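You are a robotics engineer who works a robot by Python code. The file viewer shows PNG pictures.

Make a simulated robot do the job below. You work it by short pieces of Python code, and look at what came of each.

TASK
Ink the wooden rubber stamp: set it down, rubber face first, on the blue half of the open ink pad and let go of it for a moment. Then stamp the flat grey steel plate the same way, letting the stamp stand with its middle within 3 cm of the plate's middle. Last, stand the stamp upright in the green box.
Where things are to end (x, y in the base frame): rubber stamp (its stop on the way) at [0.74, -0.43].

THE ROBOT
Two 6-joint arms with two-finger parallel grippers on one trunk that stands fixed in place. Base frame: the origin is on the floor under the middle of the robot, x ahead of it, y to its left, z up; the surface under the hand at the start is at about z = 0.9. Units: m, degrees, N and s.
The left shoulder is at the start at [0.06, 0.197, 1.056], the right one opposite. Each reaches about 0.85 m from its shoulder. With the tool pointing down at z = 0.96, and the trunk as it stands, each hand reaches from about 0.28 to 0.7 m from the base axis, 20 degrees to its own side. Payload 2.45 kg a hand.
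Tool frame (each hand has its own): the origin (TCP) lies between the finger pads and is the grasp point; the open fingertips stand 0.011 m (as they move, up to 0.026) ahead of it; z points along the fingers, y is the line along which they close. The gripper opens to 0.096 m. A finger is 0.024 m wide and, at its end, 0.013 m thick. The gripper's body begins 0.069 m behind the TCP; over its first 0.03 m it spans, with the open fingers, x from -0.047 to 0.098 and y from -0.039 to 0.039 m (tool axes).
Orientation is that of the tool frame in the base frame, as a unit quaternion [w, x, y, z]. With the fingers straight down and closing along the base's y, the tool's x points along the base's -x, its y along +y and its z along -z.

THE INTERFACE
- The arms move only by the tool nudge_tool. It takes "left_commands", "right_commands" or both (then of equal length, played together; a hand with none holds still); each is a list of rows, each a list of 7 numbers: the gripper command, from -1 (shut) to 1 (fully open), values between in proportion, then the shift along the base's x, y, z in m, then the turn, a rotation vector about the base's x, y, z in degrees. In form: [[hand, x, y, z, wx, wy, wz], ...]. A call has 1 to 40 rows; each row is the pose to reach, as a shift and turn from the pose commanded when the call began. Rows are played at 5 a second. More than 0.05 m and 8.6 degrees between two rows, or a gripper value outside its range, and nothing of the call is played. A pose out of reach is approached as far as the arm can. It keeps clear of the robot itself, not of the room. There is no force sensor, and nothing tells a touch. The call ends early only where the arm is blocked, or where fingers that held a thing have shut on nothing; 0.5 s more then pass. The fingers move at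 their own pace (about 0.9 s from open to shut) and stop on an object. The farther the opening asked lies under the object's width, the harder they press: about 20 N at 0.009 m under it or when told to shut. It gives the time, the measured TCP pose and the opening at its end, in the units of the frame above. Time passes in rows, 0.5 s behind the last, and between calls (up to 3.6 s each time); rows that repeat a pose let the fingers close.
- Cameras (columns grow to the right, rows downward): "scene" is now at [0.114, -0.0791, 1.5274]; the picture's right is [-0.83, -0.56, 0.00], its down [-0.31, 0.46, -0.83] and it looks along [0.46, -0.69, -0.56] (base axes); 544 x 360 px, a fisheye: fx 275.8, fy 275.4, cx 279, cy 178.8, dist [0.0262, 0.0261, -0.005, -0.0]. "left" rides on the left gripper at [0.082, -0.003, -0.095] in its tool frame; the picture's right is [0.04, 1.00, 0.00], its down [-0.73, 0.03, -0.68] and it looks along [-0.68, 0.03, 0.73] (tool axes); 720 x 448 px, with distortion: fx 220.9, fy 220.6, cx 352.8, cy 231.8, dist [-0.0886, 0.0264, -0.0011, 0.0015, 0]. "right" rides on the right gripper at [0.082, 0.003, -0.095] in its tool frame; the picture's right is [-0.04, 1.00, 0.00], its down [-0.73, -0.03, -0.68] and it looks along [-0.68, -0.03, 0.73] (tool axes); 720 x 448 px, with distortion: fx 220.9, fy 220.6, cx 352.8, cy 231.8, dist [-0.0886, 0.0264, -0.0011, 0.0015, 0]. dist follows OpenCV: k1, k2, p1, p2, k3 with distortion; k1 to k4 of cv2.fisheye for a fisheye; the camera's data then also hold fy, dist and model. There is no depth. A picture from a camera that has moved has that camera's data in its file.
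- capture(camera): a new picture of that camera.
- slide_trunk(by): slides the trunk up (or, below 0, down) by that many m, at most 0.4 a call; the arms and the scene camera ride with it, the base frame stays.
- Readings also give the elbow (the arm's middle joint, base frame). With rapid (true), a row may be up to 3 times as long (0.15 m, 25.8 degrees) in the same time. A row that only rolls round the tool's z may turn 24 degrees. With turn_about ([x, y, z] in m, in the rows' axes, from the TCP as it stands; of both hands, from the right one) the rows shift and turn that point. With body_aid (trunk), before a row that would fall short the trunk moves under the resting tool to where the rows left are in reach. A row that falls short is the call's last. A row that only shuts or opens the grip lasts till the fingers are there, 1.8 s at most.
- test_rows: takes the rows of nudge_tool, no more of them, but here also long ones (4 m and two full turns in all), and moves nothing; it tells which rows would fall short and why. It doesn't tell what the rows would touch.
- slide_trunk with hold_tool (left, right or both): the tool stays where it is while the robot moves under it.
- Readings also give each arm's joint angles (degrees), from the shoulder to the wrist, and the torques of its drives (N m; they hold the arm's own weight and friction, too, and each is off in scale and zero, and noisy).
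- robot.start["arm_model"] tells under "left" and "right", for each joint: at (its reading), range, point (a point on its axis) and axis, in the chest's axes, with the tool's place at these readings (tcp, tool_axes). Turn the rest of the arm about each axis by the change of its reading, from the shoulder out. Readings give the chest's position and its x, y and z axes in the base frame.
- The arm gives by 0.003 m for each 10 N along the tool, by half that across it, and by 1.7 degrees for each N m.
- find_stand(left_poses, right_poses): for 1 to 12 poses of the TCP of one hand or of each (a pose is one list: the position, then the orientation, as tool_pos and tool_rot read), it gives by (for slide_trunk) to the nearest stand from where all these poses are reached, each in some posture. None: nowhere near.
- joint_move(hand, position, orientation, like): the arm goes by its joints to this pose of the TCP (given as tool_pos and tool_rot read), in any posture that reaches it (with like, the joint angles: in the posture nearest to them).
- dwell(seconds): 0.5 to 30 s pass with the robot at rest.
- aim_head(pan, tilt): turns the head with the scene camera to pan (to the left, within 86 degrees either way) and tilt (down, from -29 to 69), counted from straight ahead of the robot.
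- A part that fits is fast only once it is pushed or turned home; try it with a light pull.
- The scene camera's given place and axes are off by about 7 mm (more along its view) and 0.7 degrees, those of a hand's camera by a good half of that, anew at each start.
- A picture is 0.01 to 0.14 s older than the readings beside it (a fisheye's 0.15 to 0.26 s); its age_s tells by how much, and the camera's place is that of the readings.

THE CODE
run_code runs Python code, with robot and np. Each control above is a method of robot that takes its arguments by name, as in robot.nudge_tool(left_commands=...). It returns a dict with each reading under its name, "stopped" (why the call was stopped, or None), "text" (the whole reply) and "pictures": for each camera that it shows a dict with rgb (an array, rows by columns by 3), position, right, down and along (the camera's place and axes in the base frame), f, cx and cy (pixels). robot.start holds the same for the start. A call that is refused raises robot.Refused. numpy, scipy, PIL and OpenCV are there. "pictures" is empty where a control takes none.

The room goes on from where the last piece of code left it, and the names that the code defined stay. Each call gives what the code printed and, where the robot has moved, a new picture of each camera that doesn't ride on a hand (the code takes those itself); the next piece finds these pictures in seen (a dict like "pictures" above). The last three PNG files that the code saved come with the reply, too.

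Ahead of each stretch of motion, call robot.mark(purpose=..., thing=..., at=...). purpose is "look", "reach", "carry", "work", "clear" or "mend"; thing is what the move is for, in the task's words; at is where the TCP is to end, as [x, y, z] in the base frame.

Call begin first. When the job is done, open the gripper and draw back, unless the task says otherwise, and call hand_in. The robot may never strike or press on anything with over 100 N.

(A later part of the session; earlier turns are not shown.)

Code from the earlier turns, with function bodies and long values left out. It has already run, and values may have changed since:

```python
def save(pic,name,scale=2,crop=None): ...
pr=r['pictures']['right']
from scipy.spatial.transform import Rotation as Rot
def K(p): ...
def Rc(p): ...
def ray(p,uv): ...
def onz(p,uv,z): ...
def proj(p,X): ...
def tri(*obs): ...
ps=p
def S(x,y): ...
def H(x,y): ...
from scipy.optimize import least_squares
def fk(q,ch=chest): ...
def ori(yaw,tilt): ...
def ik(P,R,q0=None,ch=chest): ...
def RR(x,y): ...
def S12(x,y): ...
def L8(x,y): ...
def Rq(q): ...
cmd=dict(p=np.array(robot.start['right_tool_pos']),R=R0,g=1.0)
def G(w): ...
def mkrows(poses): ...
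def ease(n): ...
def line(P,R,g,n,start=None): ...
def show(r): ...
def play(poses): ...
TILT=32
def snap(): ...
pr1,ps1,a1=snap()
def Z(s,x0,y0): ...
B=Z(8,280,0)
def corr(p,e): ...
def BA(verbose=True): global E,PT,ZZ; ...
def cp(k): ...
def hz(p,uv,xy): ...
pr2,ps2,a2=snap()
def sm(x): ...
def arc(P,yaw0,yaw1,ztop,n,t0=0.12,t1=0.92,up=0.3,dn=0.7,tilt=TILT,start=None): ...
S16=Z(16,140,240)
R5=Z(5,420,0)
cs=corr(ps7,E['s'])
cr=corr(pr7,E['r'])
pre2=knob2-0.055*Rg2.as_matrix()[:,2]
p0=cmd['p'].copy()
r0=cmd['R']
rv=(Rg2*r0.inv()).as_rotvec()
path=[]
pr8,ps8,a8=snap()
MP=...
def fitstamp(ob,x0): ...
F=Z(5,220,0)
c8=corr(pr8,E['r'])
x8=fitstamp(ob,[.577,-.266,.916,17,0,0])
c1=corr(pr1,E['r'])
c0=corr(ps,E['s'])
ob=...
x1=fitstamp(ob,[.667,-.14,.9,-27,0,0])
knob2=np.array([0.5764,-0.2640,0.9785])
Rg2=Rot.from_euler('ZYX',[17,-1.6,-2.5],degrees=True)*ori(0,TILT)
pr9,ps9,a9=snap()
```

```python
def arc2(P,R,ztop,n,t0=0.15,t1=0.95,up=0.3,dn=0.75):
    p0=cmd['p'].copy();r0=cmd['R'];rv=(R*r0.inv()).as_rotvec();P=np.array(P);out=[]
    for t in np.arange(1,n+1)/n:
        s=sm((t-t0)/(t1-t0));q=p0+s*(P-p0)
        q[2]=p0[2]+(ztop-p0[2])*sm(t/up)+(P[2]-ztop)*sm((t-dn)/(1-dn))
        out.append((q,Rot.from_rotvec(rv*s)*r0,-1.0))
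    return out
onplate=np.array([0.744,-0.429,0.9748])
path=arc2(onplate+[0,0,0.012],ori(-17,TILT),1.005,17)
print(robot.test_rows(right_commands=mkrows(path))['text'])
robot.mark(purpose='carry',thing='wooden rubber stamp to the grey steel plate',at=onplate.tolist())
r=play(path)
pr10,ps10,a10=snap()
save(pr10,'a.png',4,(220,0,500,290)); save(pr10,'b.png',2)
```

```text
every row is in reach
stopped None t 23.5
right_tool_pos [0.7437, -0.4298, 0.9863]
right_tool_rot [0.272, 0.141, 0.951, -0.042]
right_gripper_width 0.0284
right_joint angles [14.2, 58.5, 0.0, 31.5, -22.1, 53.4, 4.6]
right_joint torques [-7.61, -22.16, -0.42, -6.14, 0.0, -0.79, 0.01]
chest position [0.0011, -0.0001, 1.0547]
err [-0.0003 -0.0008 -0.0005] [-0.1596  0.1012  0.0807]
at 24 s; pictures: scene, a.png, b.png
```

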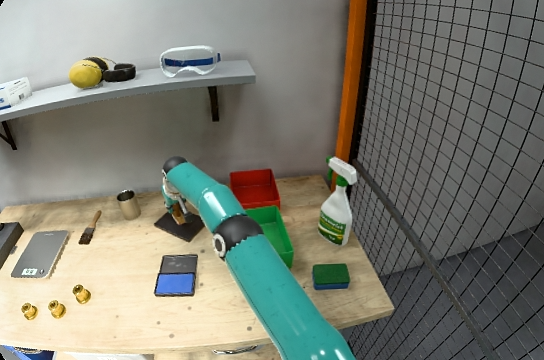

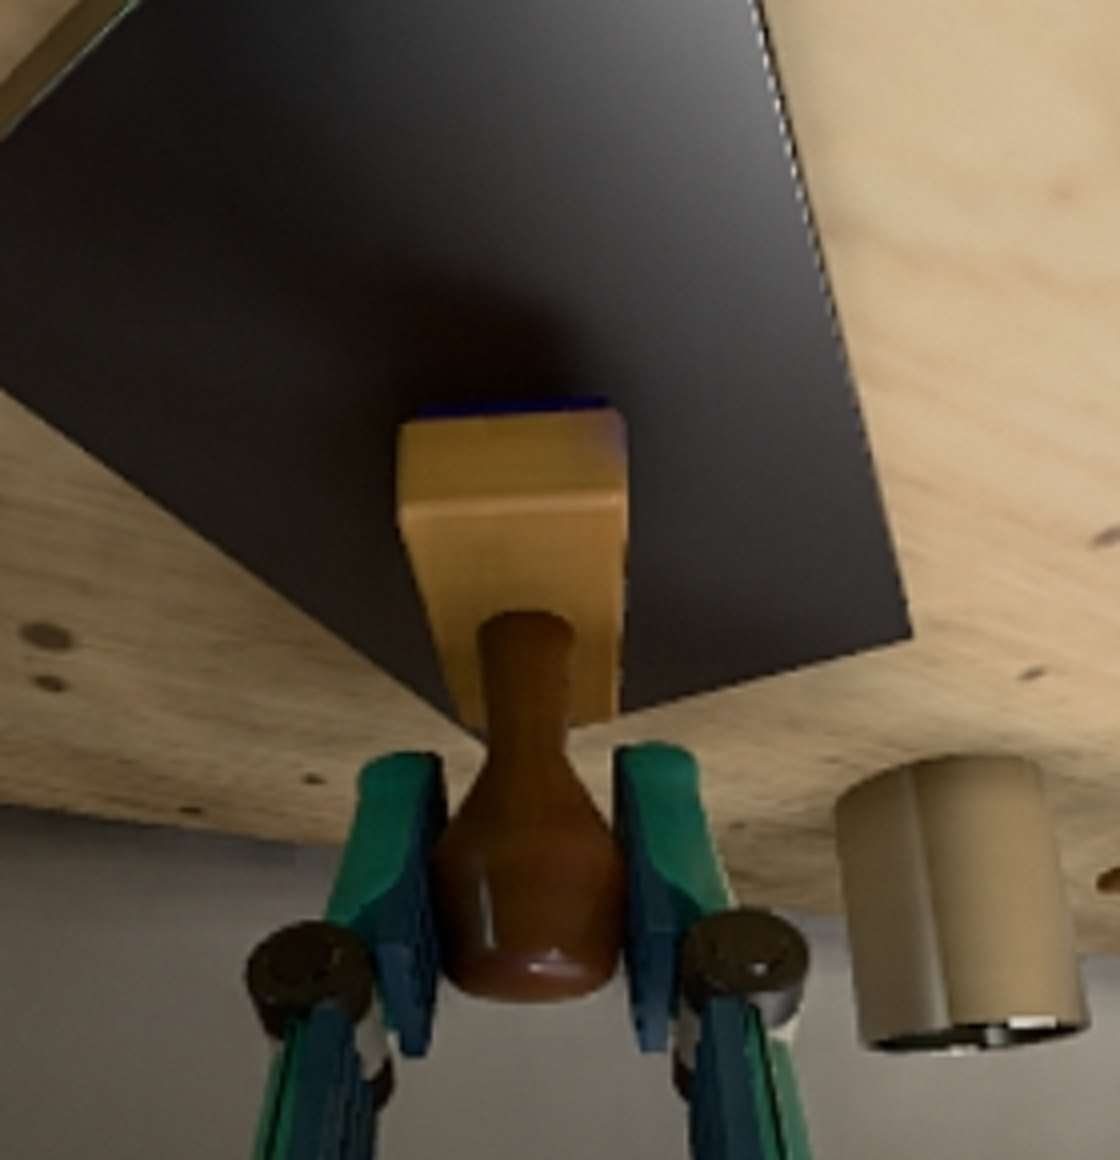

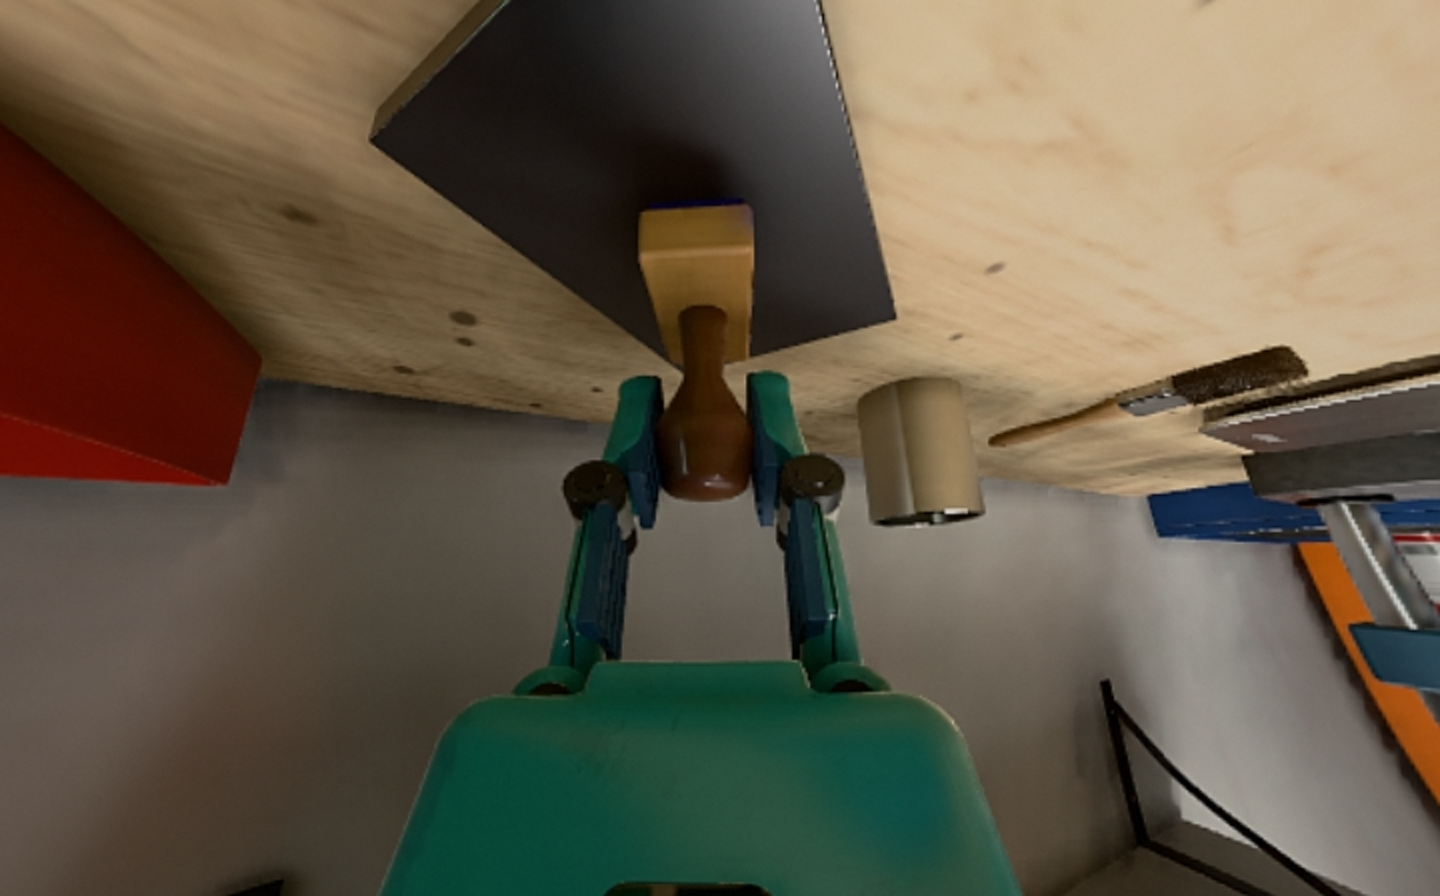

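```python
P=np.array([0.744,-0.429,0.9742]); Rp=cmd['R']
r=play(line(P,Rp,-1.0,3))
pr11,ps11,a11=snap()
robot.mark(purpose='clear',thing='wooden rubber stamp, let go on the steel plate',at=P.tolist())
r=play([(P,Rp,G(0.06))]*6)
pr12,ps12,a12=snap()
save(pr11,'a.png',4,(220,0,500,290)); save(pr12,'b.png',4,(170,0,500,290)); save(ps12,'c.png',8,(130,160,320,290))
```

```text
stopped None t 24.4
right_tool_pos [0.7437, -0.4308, 0.9754]
right_tool_rot [0.272, 0.141, 0.951, -0.042]
right_gripper_width 0.0284
right_joint angles [14.6, 58.6, 0.0, 33.4, -22.4, 51.3, 5.1]
right_joint torques [-7.51, -21.33, -0.31, -5.68, -0.12, -0.6, 0.06]
chest position [0.001, -0.0, 1.0548]
err [-0.0003 -0.0018  0.0012] [-0.1596  0.1012  0.0807]
stopped None t 26.1
right_tool_pos [0.7443, -0.4284, 0.9751]
right_tool_rot [0.272, 0.141, 0.951, -0.042]
right_gripper_width 0.0593
right_joint angles [14.5, 58.5, 0.0, 33.6, -22.5, 51.2, 5.2]
right_joint torques [-7.71, -21.28, -0.33, -6.26, -0.01, -0.67, 0.02]
chest position [0.0011, -0.0, 1.0547]
err [0.0003 0.0006 0.0009] [-0.1596  0.1012  0.0807]
at 26 s; pictures: scene, a.png, b.png, c.png
```

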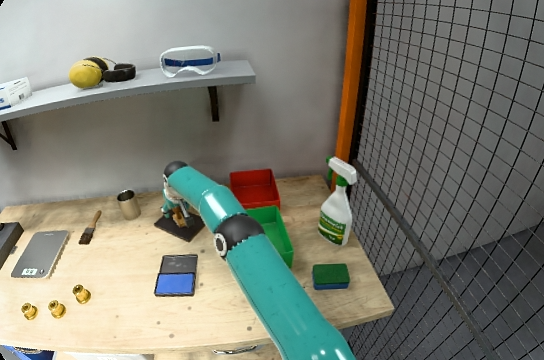

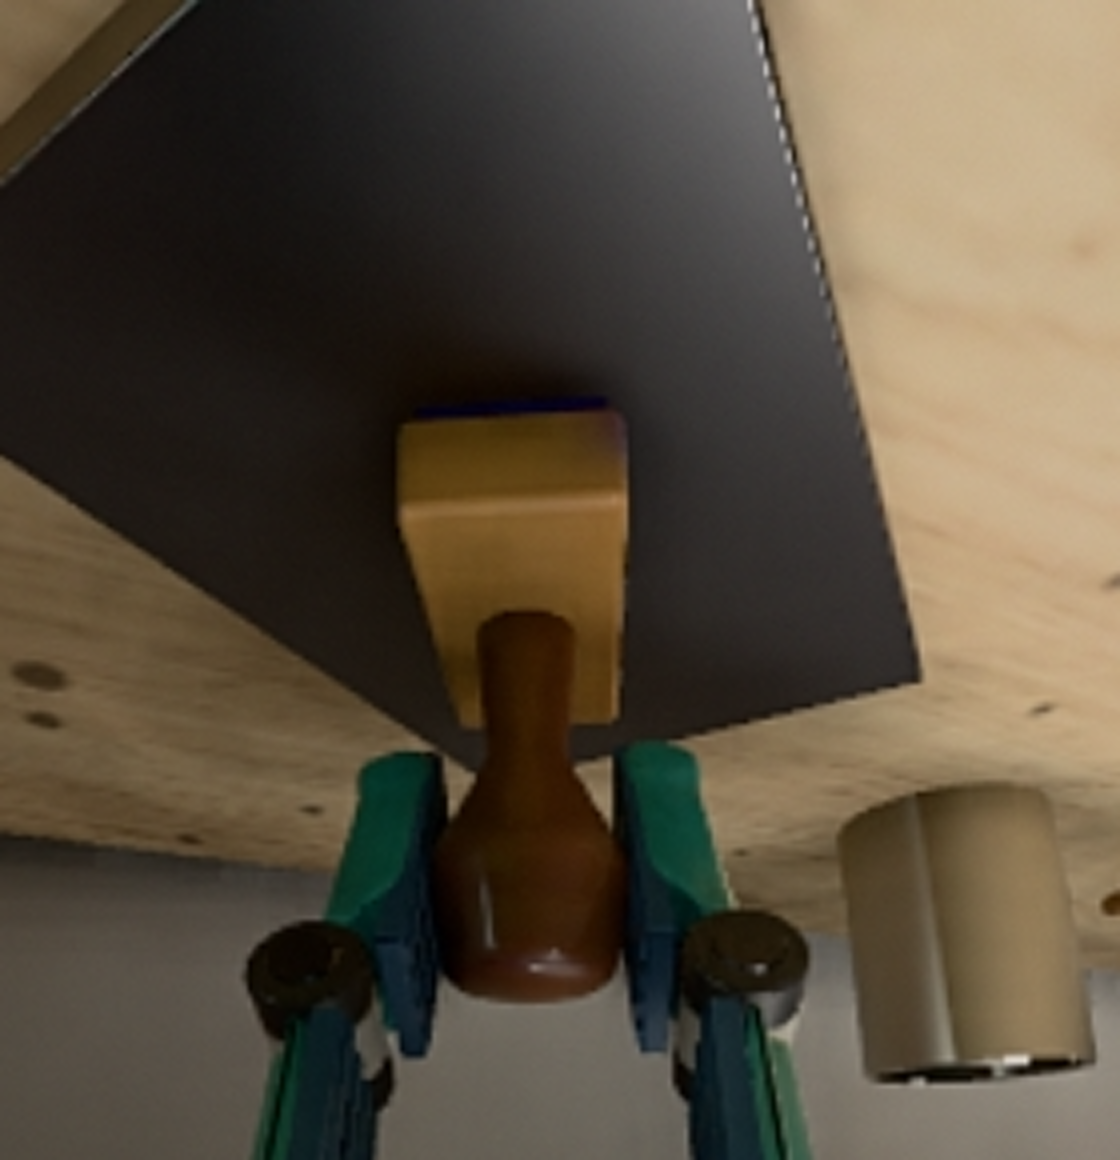

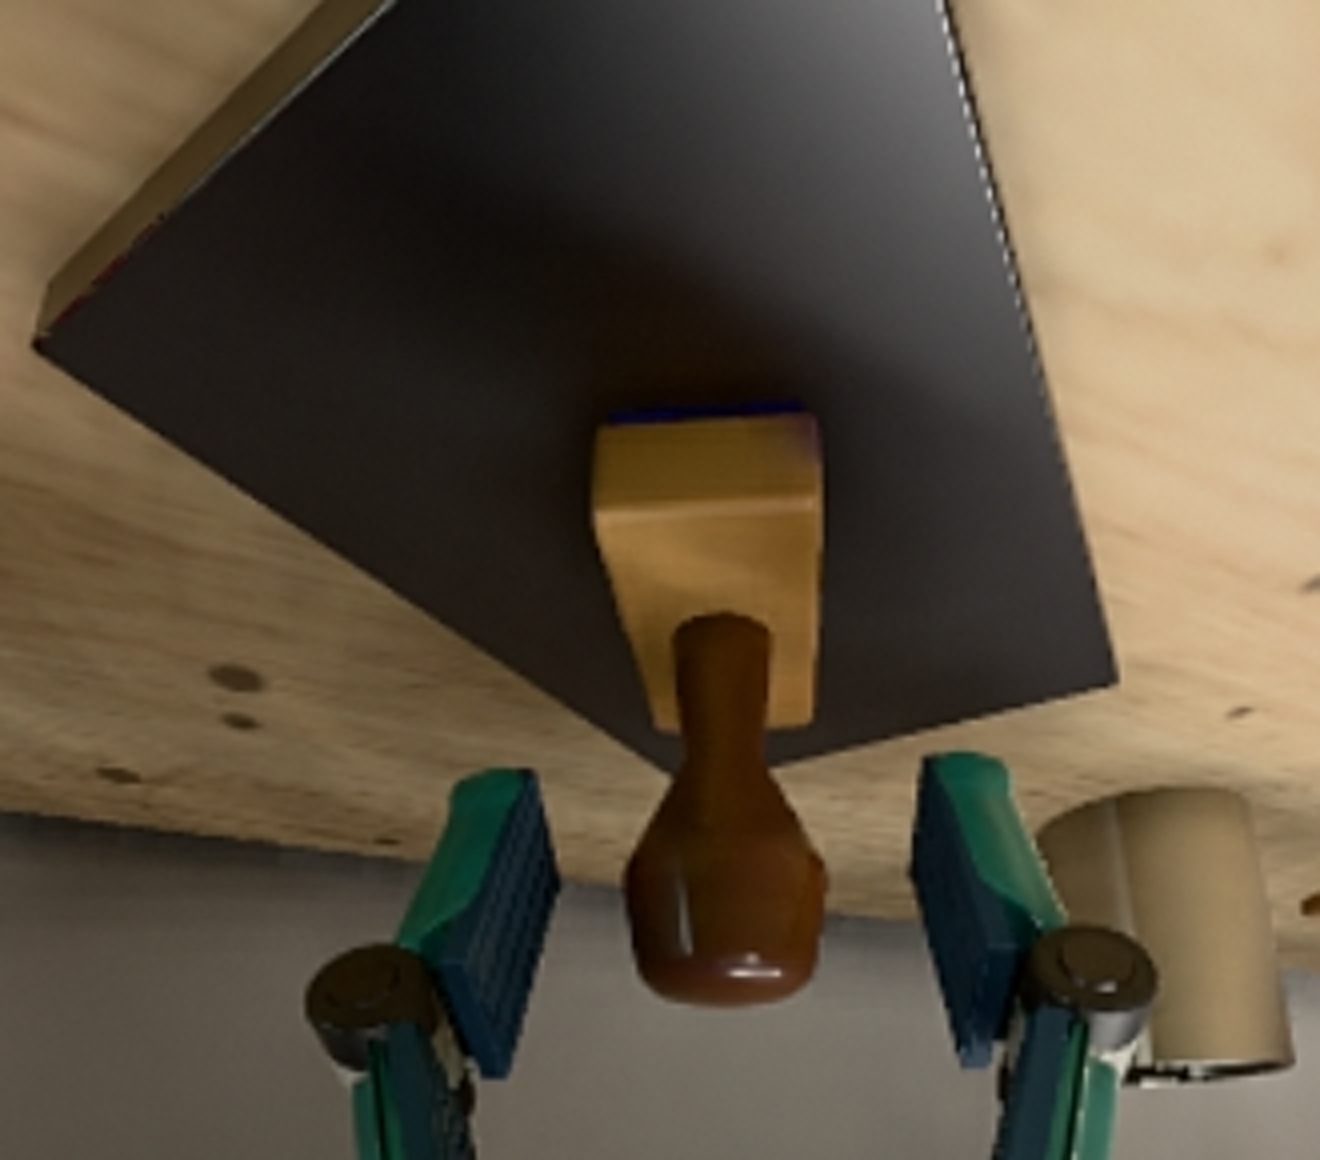

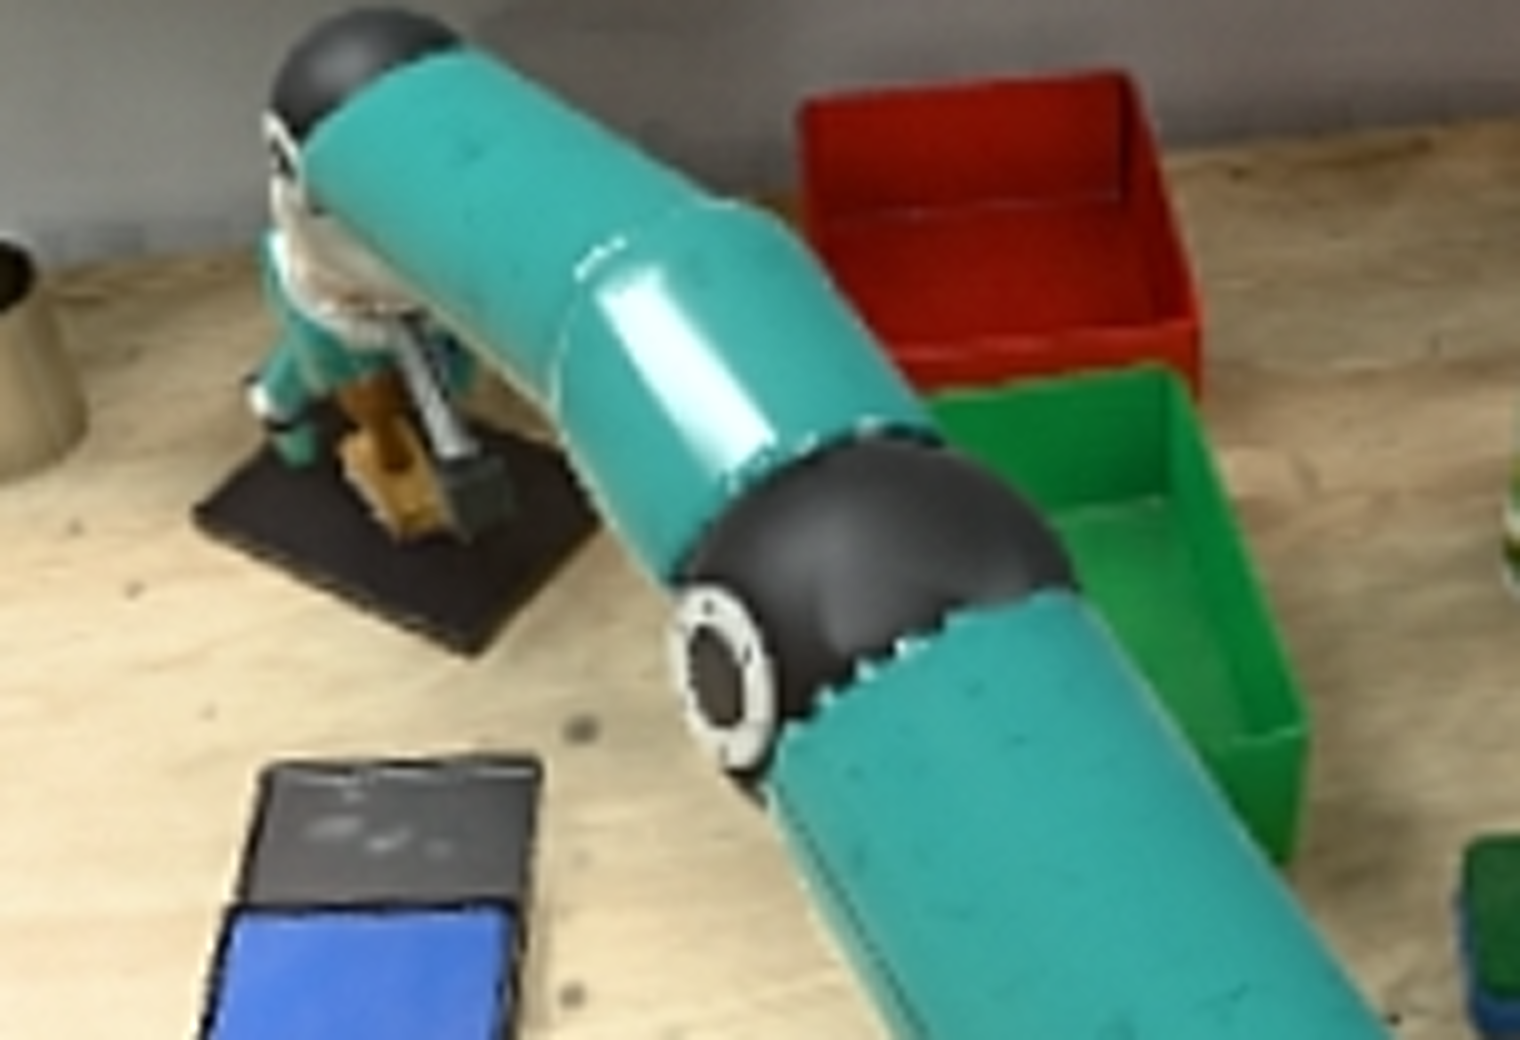

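```python
S8=Z(8,130,160);F4=Z(4,170,0);cs=corr(ps12,E['s']);c12=corr(pr12,E['r'])
ob=[(c12,'nl',F4(820,498),1),(c12,'nr',F4(593,516),1),(c12,'fl',F4(813,727),1),(c12,'fr',F4(655,731),1),(c12,'wide',F4(726,878),1),(c12,'bl',F4(803,400),1),(c12,'br',F4(610,413),1),(cs,'fl',S8(343,440),1)]
x12=fitstamp(ob,[.744,-.43,.912,-15,0,0]);pc=np.mean([PT[f'p{i}'] for i in (1,2,3,4)],0);print('plate mid',pc,'off',x12[:2]-pc[:2])
g=[PT['g1'],PT['g2'],onz(cs,S8(1178,365),ZZ['g']),onz(cs,S8(1308,728),ZZ['g'])];print(g)
gc=np.mean(g,0);u=(g[1]-g[0]+g[2]-g[3])/2;v=(g[0]-g[3]+g[1]-g[2])/2
print(gc,np.linalg.norm(u),np.linalg.norm(v),np.degrees(np.arctan2(u[1],u[0])))
u/=np.linalg.norm(u);v/=np.linalg.norm(v)
inbox=gc-0.012*u;inbox[2]=0.967
Rb=ori(-38,TILT)
for pt in [(0.098,0,-0.069),(0.098,0,-0.081),(0.082,0,-0.095),(0.047,0.039,-0.069),(0.047,-0.039,-0.069),(0,0.065,-0.02),(0,-0.065,-0.02)]:
    X=inbox+Rb.apply(pt);print(pt,'u %.3f v %.3f z %.3f'%((X-gc)@u,(X-gc)@v,X[2]))
q,e=ik(inbox,Rb);print(inbox,q,e,fk(q)[2])
print('bottle',onz(corr(ps1,E['s']),(1000/3,720/3),0.903),'trigger',tri((corr(ps1,E['s']),(990/3,540/3)),(corr(pr,E['r']),H(103,560))))
```

```text
[  0.7413  -0.4278   0.9149 -15.6529  -0.3507  -0.0111] res [ 0.7  0.2 -0.8 -0.6 -0.2 -0.5  0.3  0.3  0.  -0.1 -0.1  0.4  0.   0.4
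 -0.1  0.1]
plate mid [ 0.7473 -0.4288  0.911 ] off [-0.006   0.0009]
[array([ 0.4495, -0.3818,  0.9755]), array([ 0.5906, -0.5101,  0.9755]), array([ 0.4864, -0.6255,  0.9755]), array([ 0.3443, -0.4942,  0.9755])]
[ 0.4677 -0.5029  0.9755] 0.1921519947575815 0.15469784296236272 -42.50830219911887
(0.098, 0, -0.069) u -0.131 v -0.010 z 0.974
(0.098, 0, -0.081) u -0.138 v -0.010 z 0.984
(0.082, 0, -0.095) u -0.132 v -0.010 z 1.004
(0.047, 0.039, -0.069) u -0.091 v 0.033 z 1.001
(0.047, -0.039, -0.069) u -0.085 v -0.045 z 1.001
(0, 0.065, -0.02) u -0.028 v 0.064 z 0.984
(0, -0.065, -0.02) u -0.017 v -0.066 z 0.984
[ 0.4589 -0.4948  0.967 ] [ 30.2  12.7   0.  115.6 -67.4  19.4  62. ] 0.0 [array([ 0.0604, -0.143 ,  0.9077]), array([ 0.0603, -0.1972,  1.0562]), array([ 0.0793, -0.2412,  1.1444]), array([ 0.1537, -0.3577,  1.3371]), array([ 0.2347, -0.392 ,  1.294 ]), array([ 0.3663, -0.4228,  1.1549]), array([ 0.3955, -0.4456,  1.0955])]
bottle [ 0.2928 -0.6553  0.903 ] trigger (array([ 0.3372, -0.6615,  1.1085]), [0.0023, 0.0023])
at 26 s; pictures: none, as the robot has not moved
```

```python
robot.mark(purpose='reach',thing='wooden rubber stamp',at=P.tolist())
r=play([(P,Rp,G(0.06))]+[(P,Rp,-1.0)])
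pr13,ps13,a13=snap()
save(pr13,'a.png',4,(220,0,500,290))
Rb=ori(-40,TILT)
path=arc2(inbox+[0,0,0.014],Rb,1.062,26,t0=0.08,t1=0.76,up=0.40,dn=0.68)
print(robot.test_rows(right_commands=mkrows(path))['text'])
q=r['right_joint angles']
for X,R,_ in path:
    q,e=ik(X,R,q);print('u %.3f v %.3f z %.3f'%((X-gc)@u,(X-gc)@v,X[2]),q,e)
```

```text
stopped None t 27.5
right_tool_pos [0.7444, -0.4286, 0.9747]
right_tool_rot [0.271, 0.142, 0.951, -0.042]
right_gripper_width 0.0279
right_joint angles [14.6, 58.6, 0.0, 33.6, -22.3, 51.2, 5.1]
right_joint torques [-8.21, -21.28, -0.29, -6.64, -0.08, -0.64, 0.03]
chest position [0.0012, -0.0, 1.0547]
err [0.0004 0.0004 0.0005] [-0.1121  0.2055 -0.0329]
every row is in reach
u 0.154 v 0.241 z 0.976 [ 14.6  58.5   0.   33.7 -22.3  51.1   5.1] 0.0
u 0.154 v 0.241 z 0.983 [ 14.4  58.5   0.   32.5 -22.1  52.3   4.8] 0.0
u 0.152 v 0.239 z 0.992 [ 14.1  57.6   0.   32.7 -22.1  53.1   4.9] 0.0
u 0.148 v 0.233 z 1.003 [ 14.   54.7   0.   36.4 -22.9  52.4   6.2] 0.0
u 0.142 v 0.224 z 1.016 [ 13.9  50.8   0.   41.9 -24.   51.    8.3] 0.0
u 0.133 v 0.211 z 1.028 [ 13.9  46.3   0.   48.2 -25.5  49.5  10.8] 0.0
u 0.122 v 0.196 z 1.040 [ 14.1  41.7   0.   54.7 -27.1  47.9  13.6] 0.0
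u 0.110 v 0.178 z 1.050 [ 14.4  37.    0.   61.2 -28.9  46.4  16.6] 0.0
u 0.097 v 0.159 z 1.058 [ 14.9  32.5   0.   67.6 -30.7  44.7  19.8] 0.0
u 0.084 v 0.139 z 1.062 [ 15.6  28.3   0.   74.  -32.7  42.9  23.1] 0.0
u 0.070 v 0.119 z 1.062 [ 16.6  24.3   0.   80.2 -34.9  41.   26.5] 0.0
u 0.056 v 0.099 z 1.062 [ 17.7  20.6   0.   85.9 -37.   39.3  29.7] 0.0
u 0.042 v 0.079 z 1.062 [ 18.8  17.2   0.   90.9 -38.8  37.9  32.6] 0.0
u 0.029 v 0.060 z 1.062 [ 20.   14.    0.   95.2 -40.4  36.7  35. ] 0.0
u 0.018 v 0.043 z 1.062 [ 21.2  11.3   0.   98.9 -41.6  35.8  36.9] 0.0
u 0.007 v 0.028 z 1.062 [ 22.3   8.9   0.  102.  -42.6  35.   38.3] 0.0
u -0.001 v 0.016 z 1.062 [ 23.3   7.    0.  104.4 -43.2  34.4  39.4] 0.0
u -0.007 v 0.007 z 1.062 [ 24.2   5.6   0.  106.1 -43.7  34.   40.1] 0.0
u -0.011 v 0.001 z 1.057 [ 24.9   5.1   0.  107.6 -44.7  32.9  41.3] 0.0
u -0.012 v -0.000 z 1.047 [ 25.5   5.6   0.  109.  -46.5  31.2  43.1] 0.0
u -0.012 v -0.000 z 1.034 [ 26.2   6.6   0.  110.3 -49.   29.2  45.7] 0.0
u -0.012 v -0.000 z 1.019 [ 27.    7.8   0.  111.7 -52.3  27.1  49. ] 0.0
u -0.012 v -0.000 z 1.005 [ 27.7   9.    0.  112.9 -56.   25.2  52.8] 0.0
u -0.012 v -0.000 z 0.993 [ 28.3  10.2   0.  113.8 -59.8  23.6  56.5] 0.0
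u -0.012 v -0.000 z 0.984 [ 28.7  11.1   0.  114.5 -62.7  22.6  59.4] 0.0
u -0.012 v -0.000 z 0.981 [ 28.8  11.4   0.  114.7 -63.8  22.2  60.6] 0.0
at 27 s; pictures: scene, a.png
```

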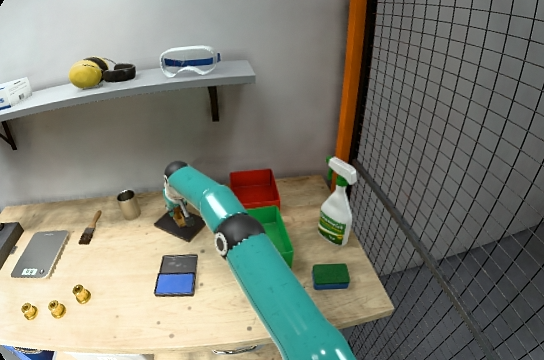

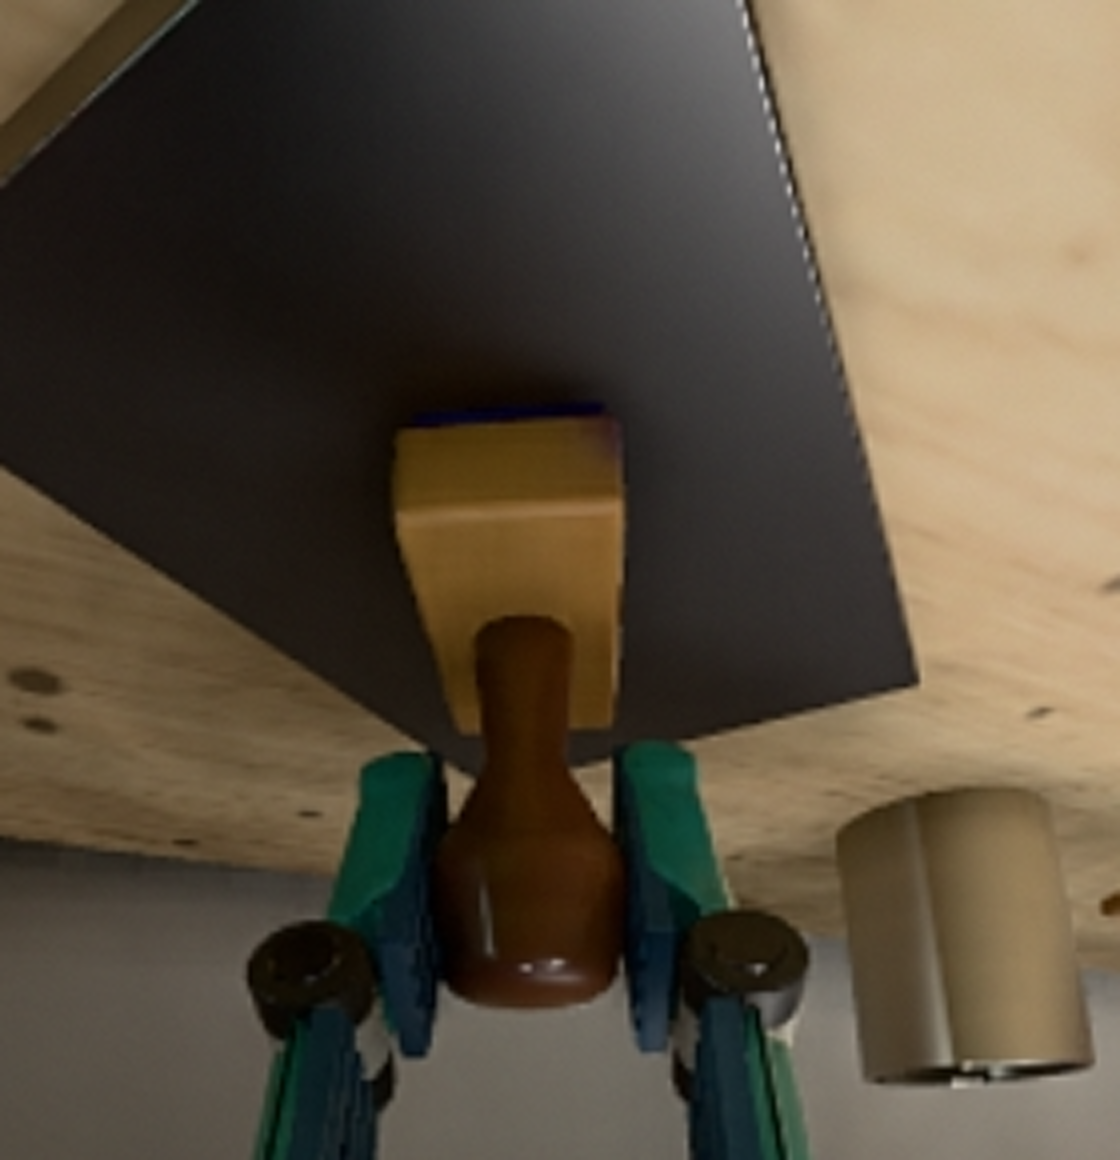

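```python
inbox[2]=0.965
path=arc2(inbox+[0,0,0.013],Rb,1.062,26,t0=0.08,t1=0.76,up=0.40,dn=0.68)
robot.mark(purpose='carry',thing='wooden rubber stamp to the green box',at=inbox.tolist())
r=play(path)
pr14,ps14,a14=snap()
save(pr14,'a.png',2); save(ps14,'b.png',7,(130,160,360,310))
```

```text
stopped None t 33.1
right_tool_pos [0.4594, -0.4944, 0.9777]
right_tool_rot [0.258, 0.327, 0.904, -0.095]
right_gripper_width 0.0279
right_joint angles [28.9, 11.6, 0.0, 114.8, -64.3, 22.1, 61.0]
right_joint torques [-4.3, -12.86, -0.13, -5.52, -0.18, -0.25, -0.04]
chest position [0.0009, -0.0, 1.0547]
err [ 0.0005  0.0004 -0.0003] [-0.0819  0.1726  0.1775]
at 33 s; pictures: scene, a.png, b.png
```

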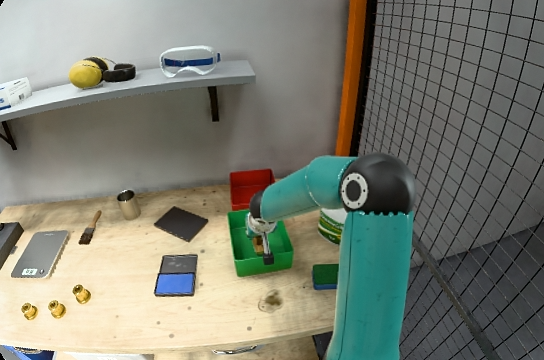

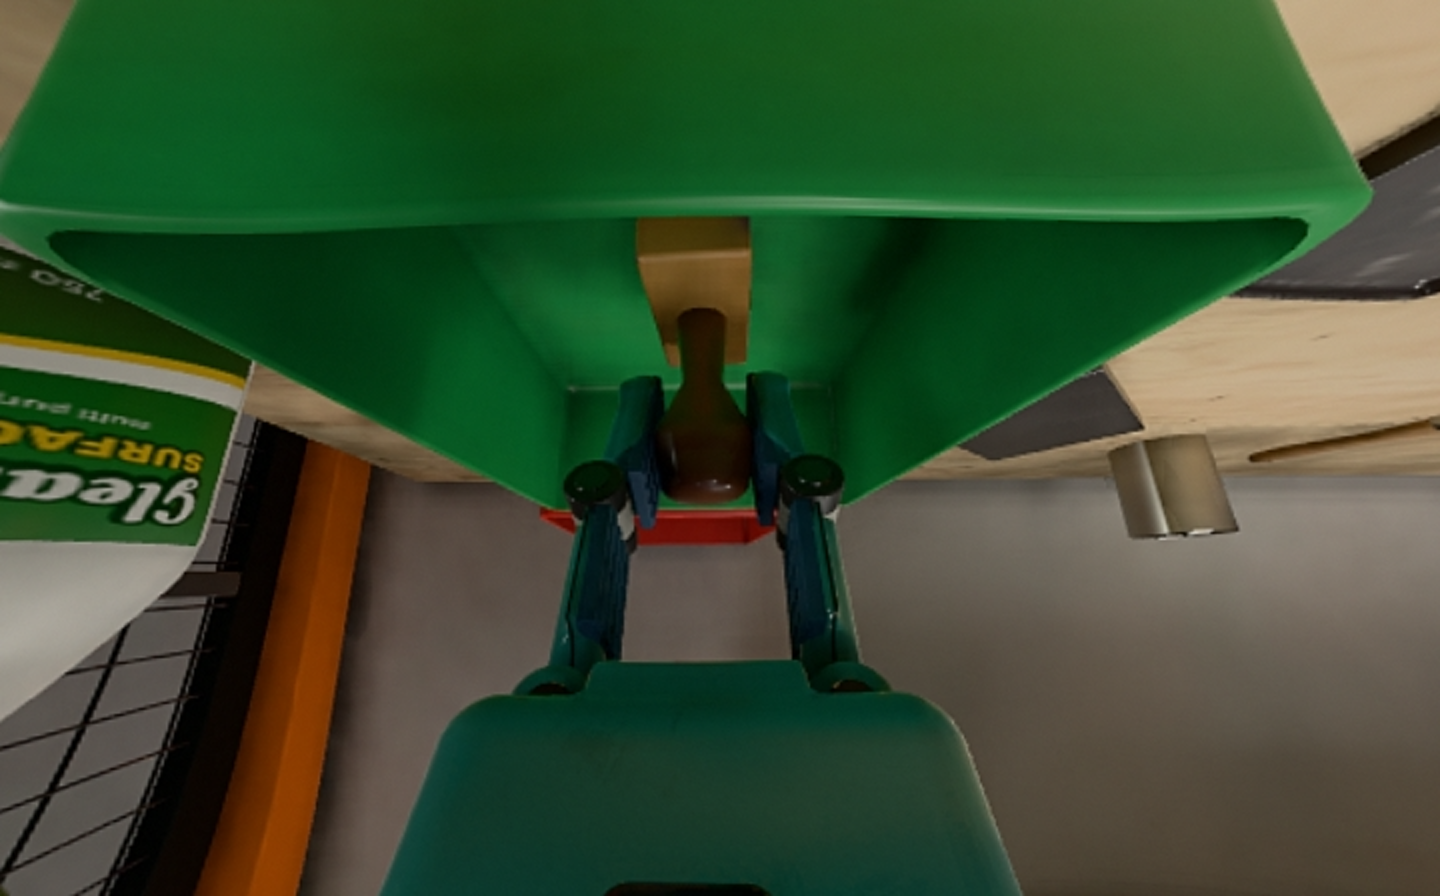

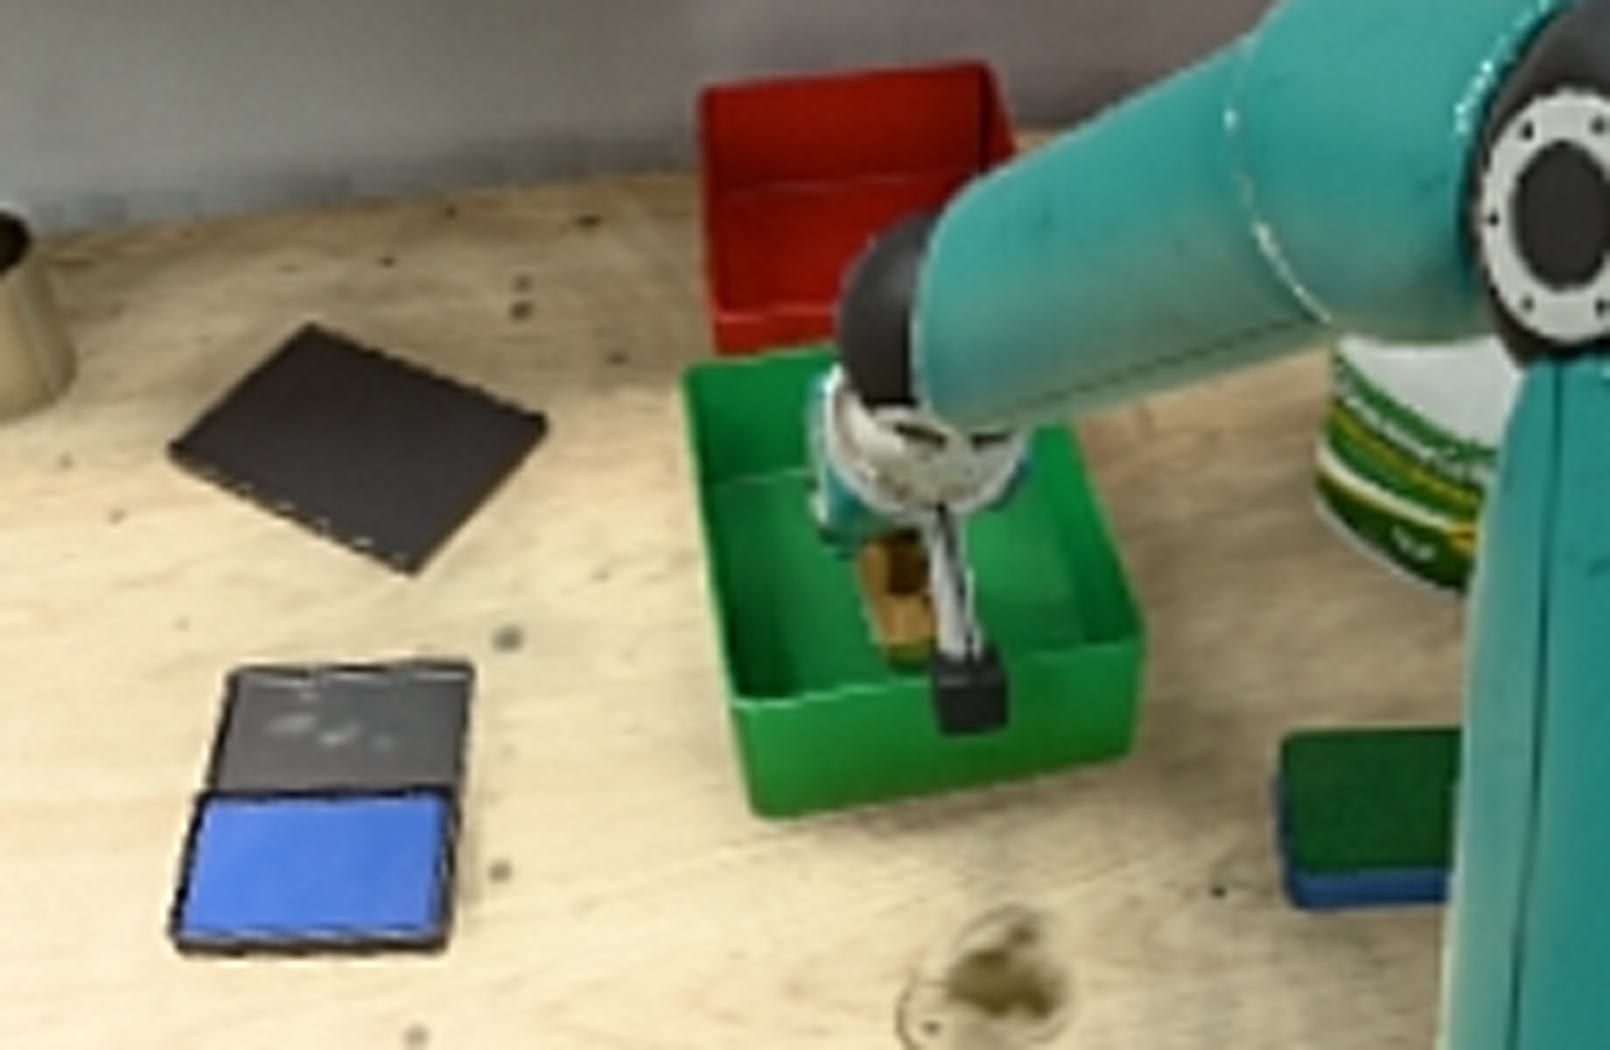

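```python
P=inbox.copy();P[2]=0.9652
r=play(line(P,Rb,-1.0,4))
pr15,ps15,a15=snap()
save(pr15,'a.png',2)
```

```text
stopped None t 34.0
right_tool_pos [0.4603, -0.4954, 0.9657]
right_tool_rot [0.258, 0.327, 0.904, -0.094]
right_gripper_width 0.0279
right_joint angles [29.5, 12.9, 0.0, 115.4, -68.8, 20.8, 65.3]
right_joint torques [-2.91, -11.58, -0.2, -4.89, -0.18, -0.19, -0.09]
chest position [0.0007, -0.0, 1.0548]
err [ 0.0014 -0.0006  0.0005] [0.0216 0.1349 0.2072]
at 34 s; pictures: scene, a.png
```

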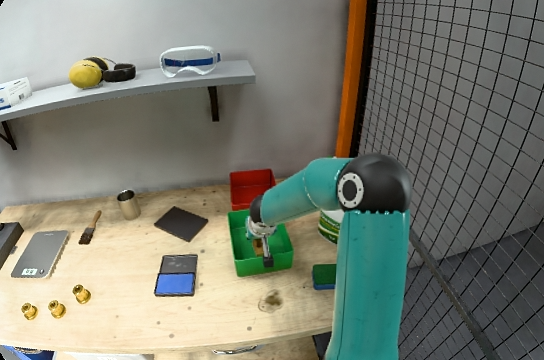

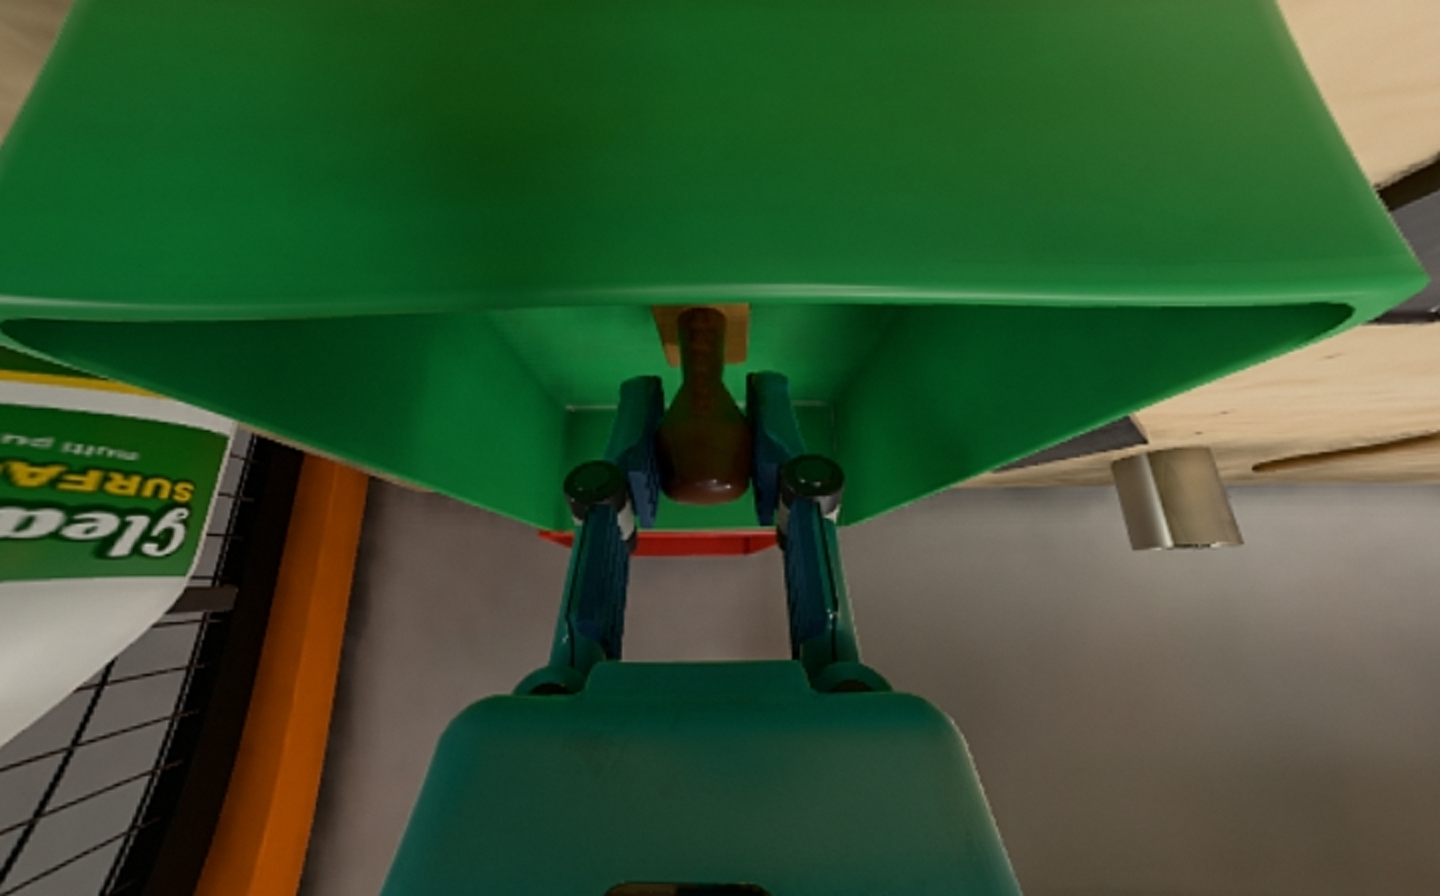

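```python
end=P-0.14*Rb.as_matrix()[:,2]+[0,0,0.025]
path=[(P,Rb,G(0.06))]+line(end,Rb,1.0,8,start=(P,Rb,G(0.06)))
print(robot.test_rows(right_commands=mkrows(path))['text'])
robot.mark(purpose='clear',thing='wooden rubber stamp in the green box',at=end.tolist())
r=play(path)
pr16,ps16,a16=snap()
save(pr16,'a.png',2); save(ps16,'b.png',3)
```

```text
every row is in reach
stopped None t 37.0
right_tool_pos [0.4012, -0.4474, 1.1108]
right_tool_rot [0.258, 0.328, 0.904, -0.093]
right_gripper_width 0.0942
right_joint angles [17.8, -9.4, 0.0, 115.9, -42.9, 42.1, 42.0]
right_joint torques [-2.01, -6.86, -0.3, -6.23, -0.33, -0.56, -0.03]
chest position [0.0007, -0.0, 1.0547]
err [-0.0008 -0.0003  0.0019] [0.1548 0.0864 0.1334]
at 37 s; pictures: scene, a.png, b.png
```

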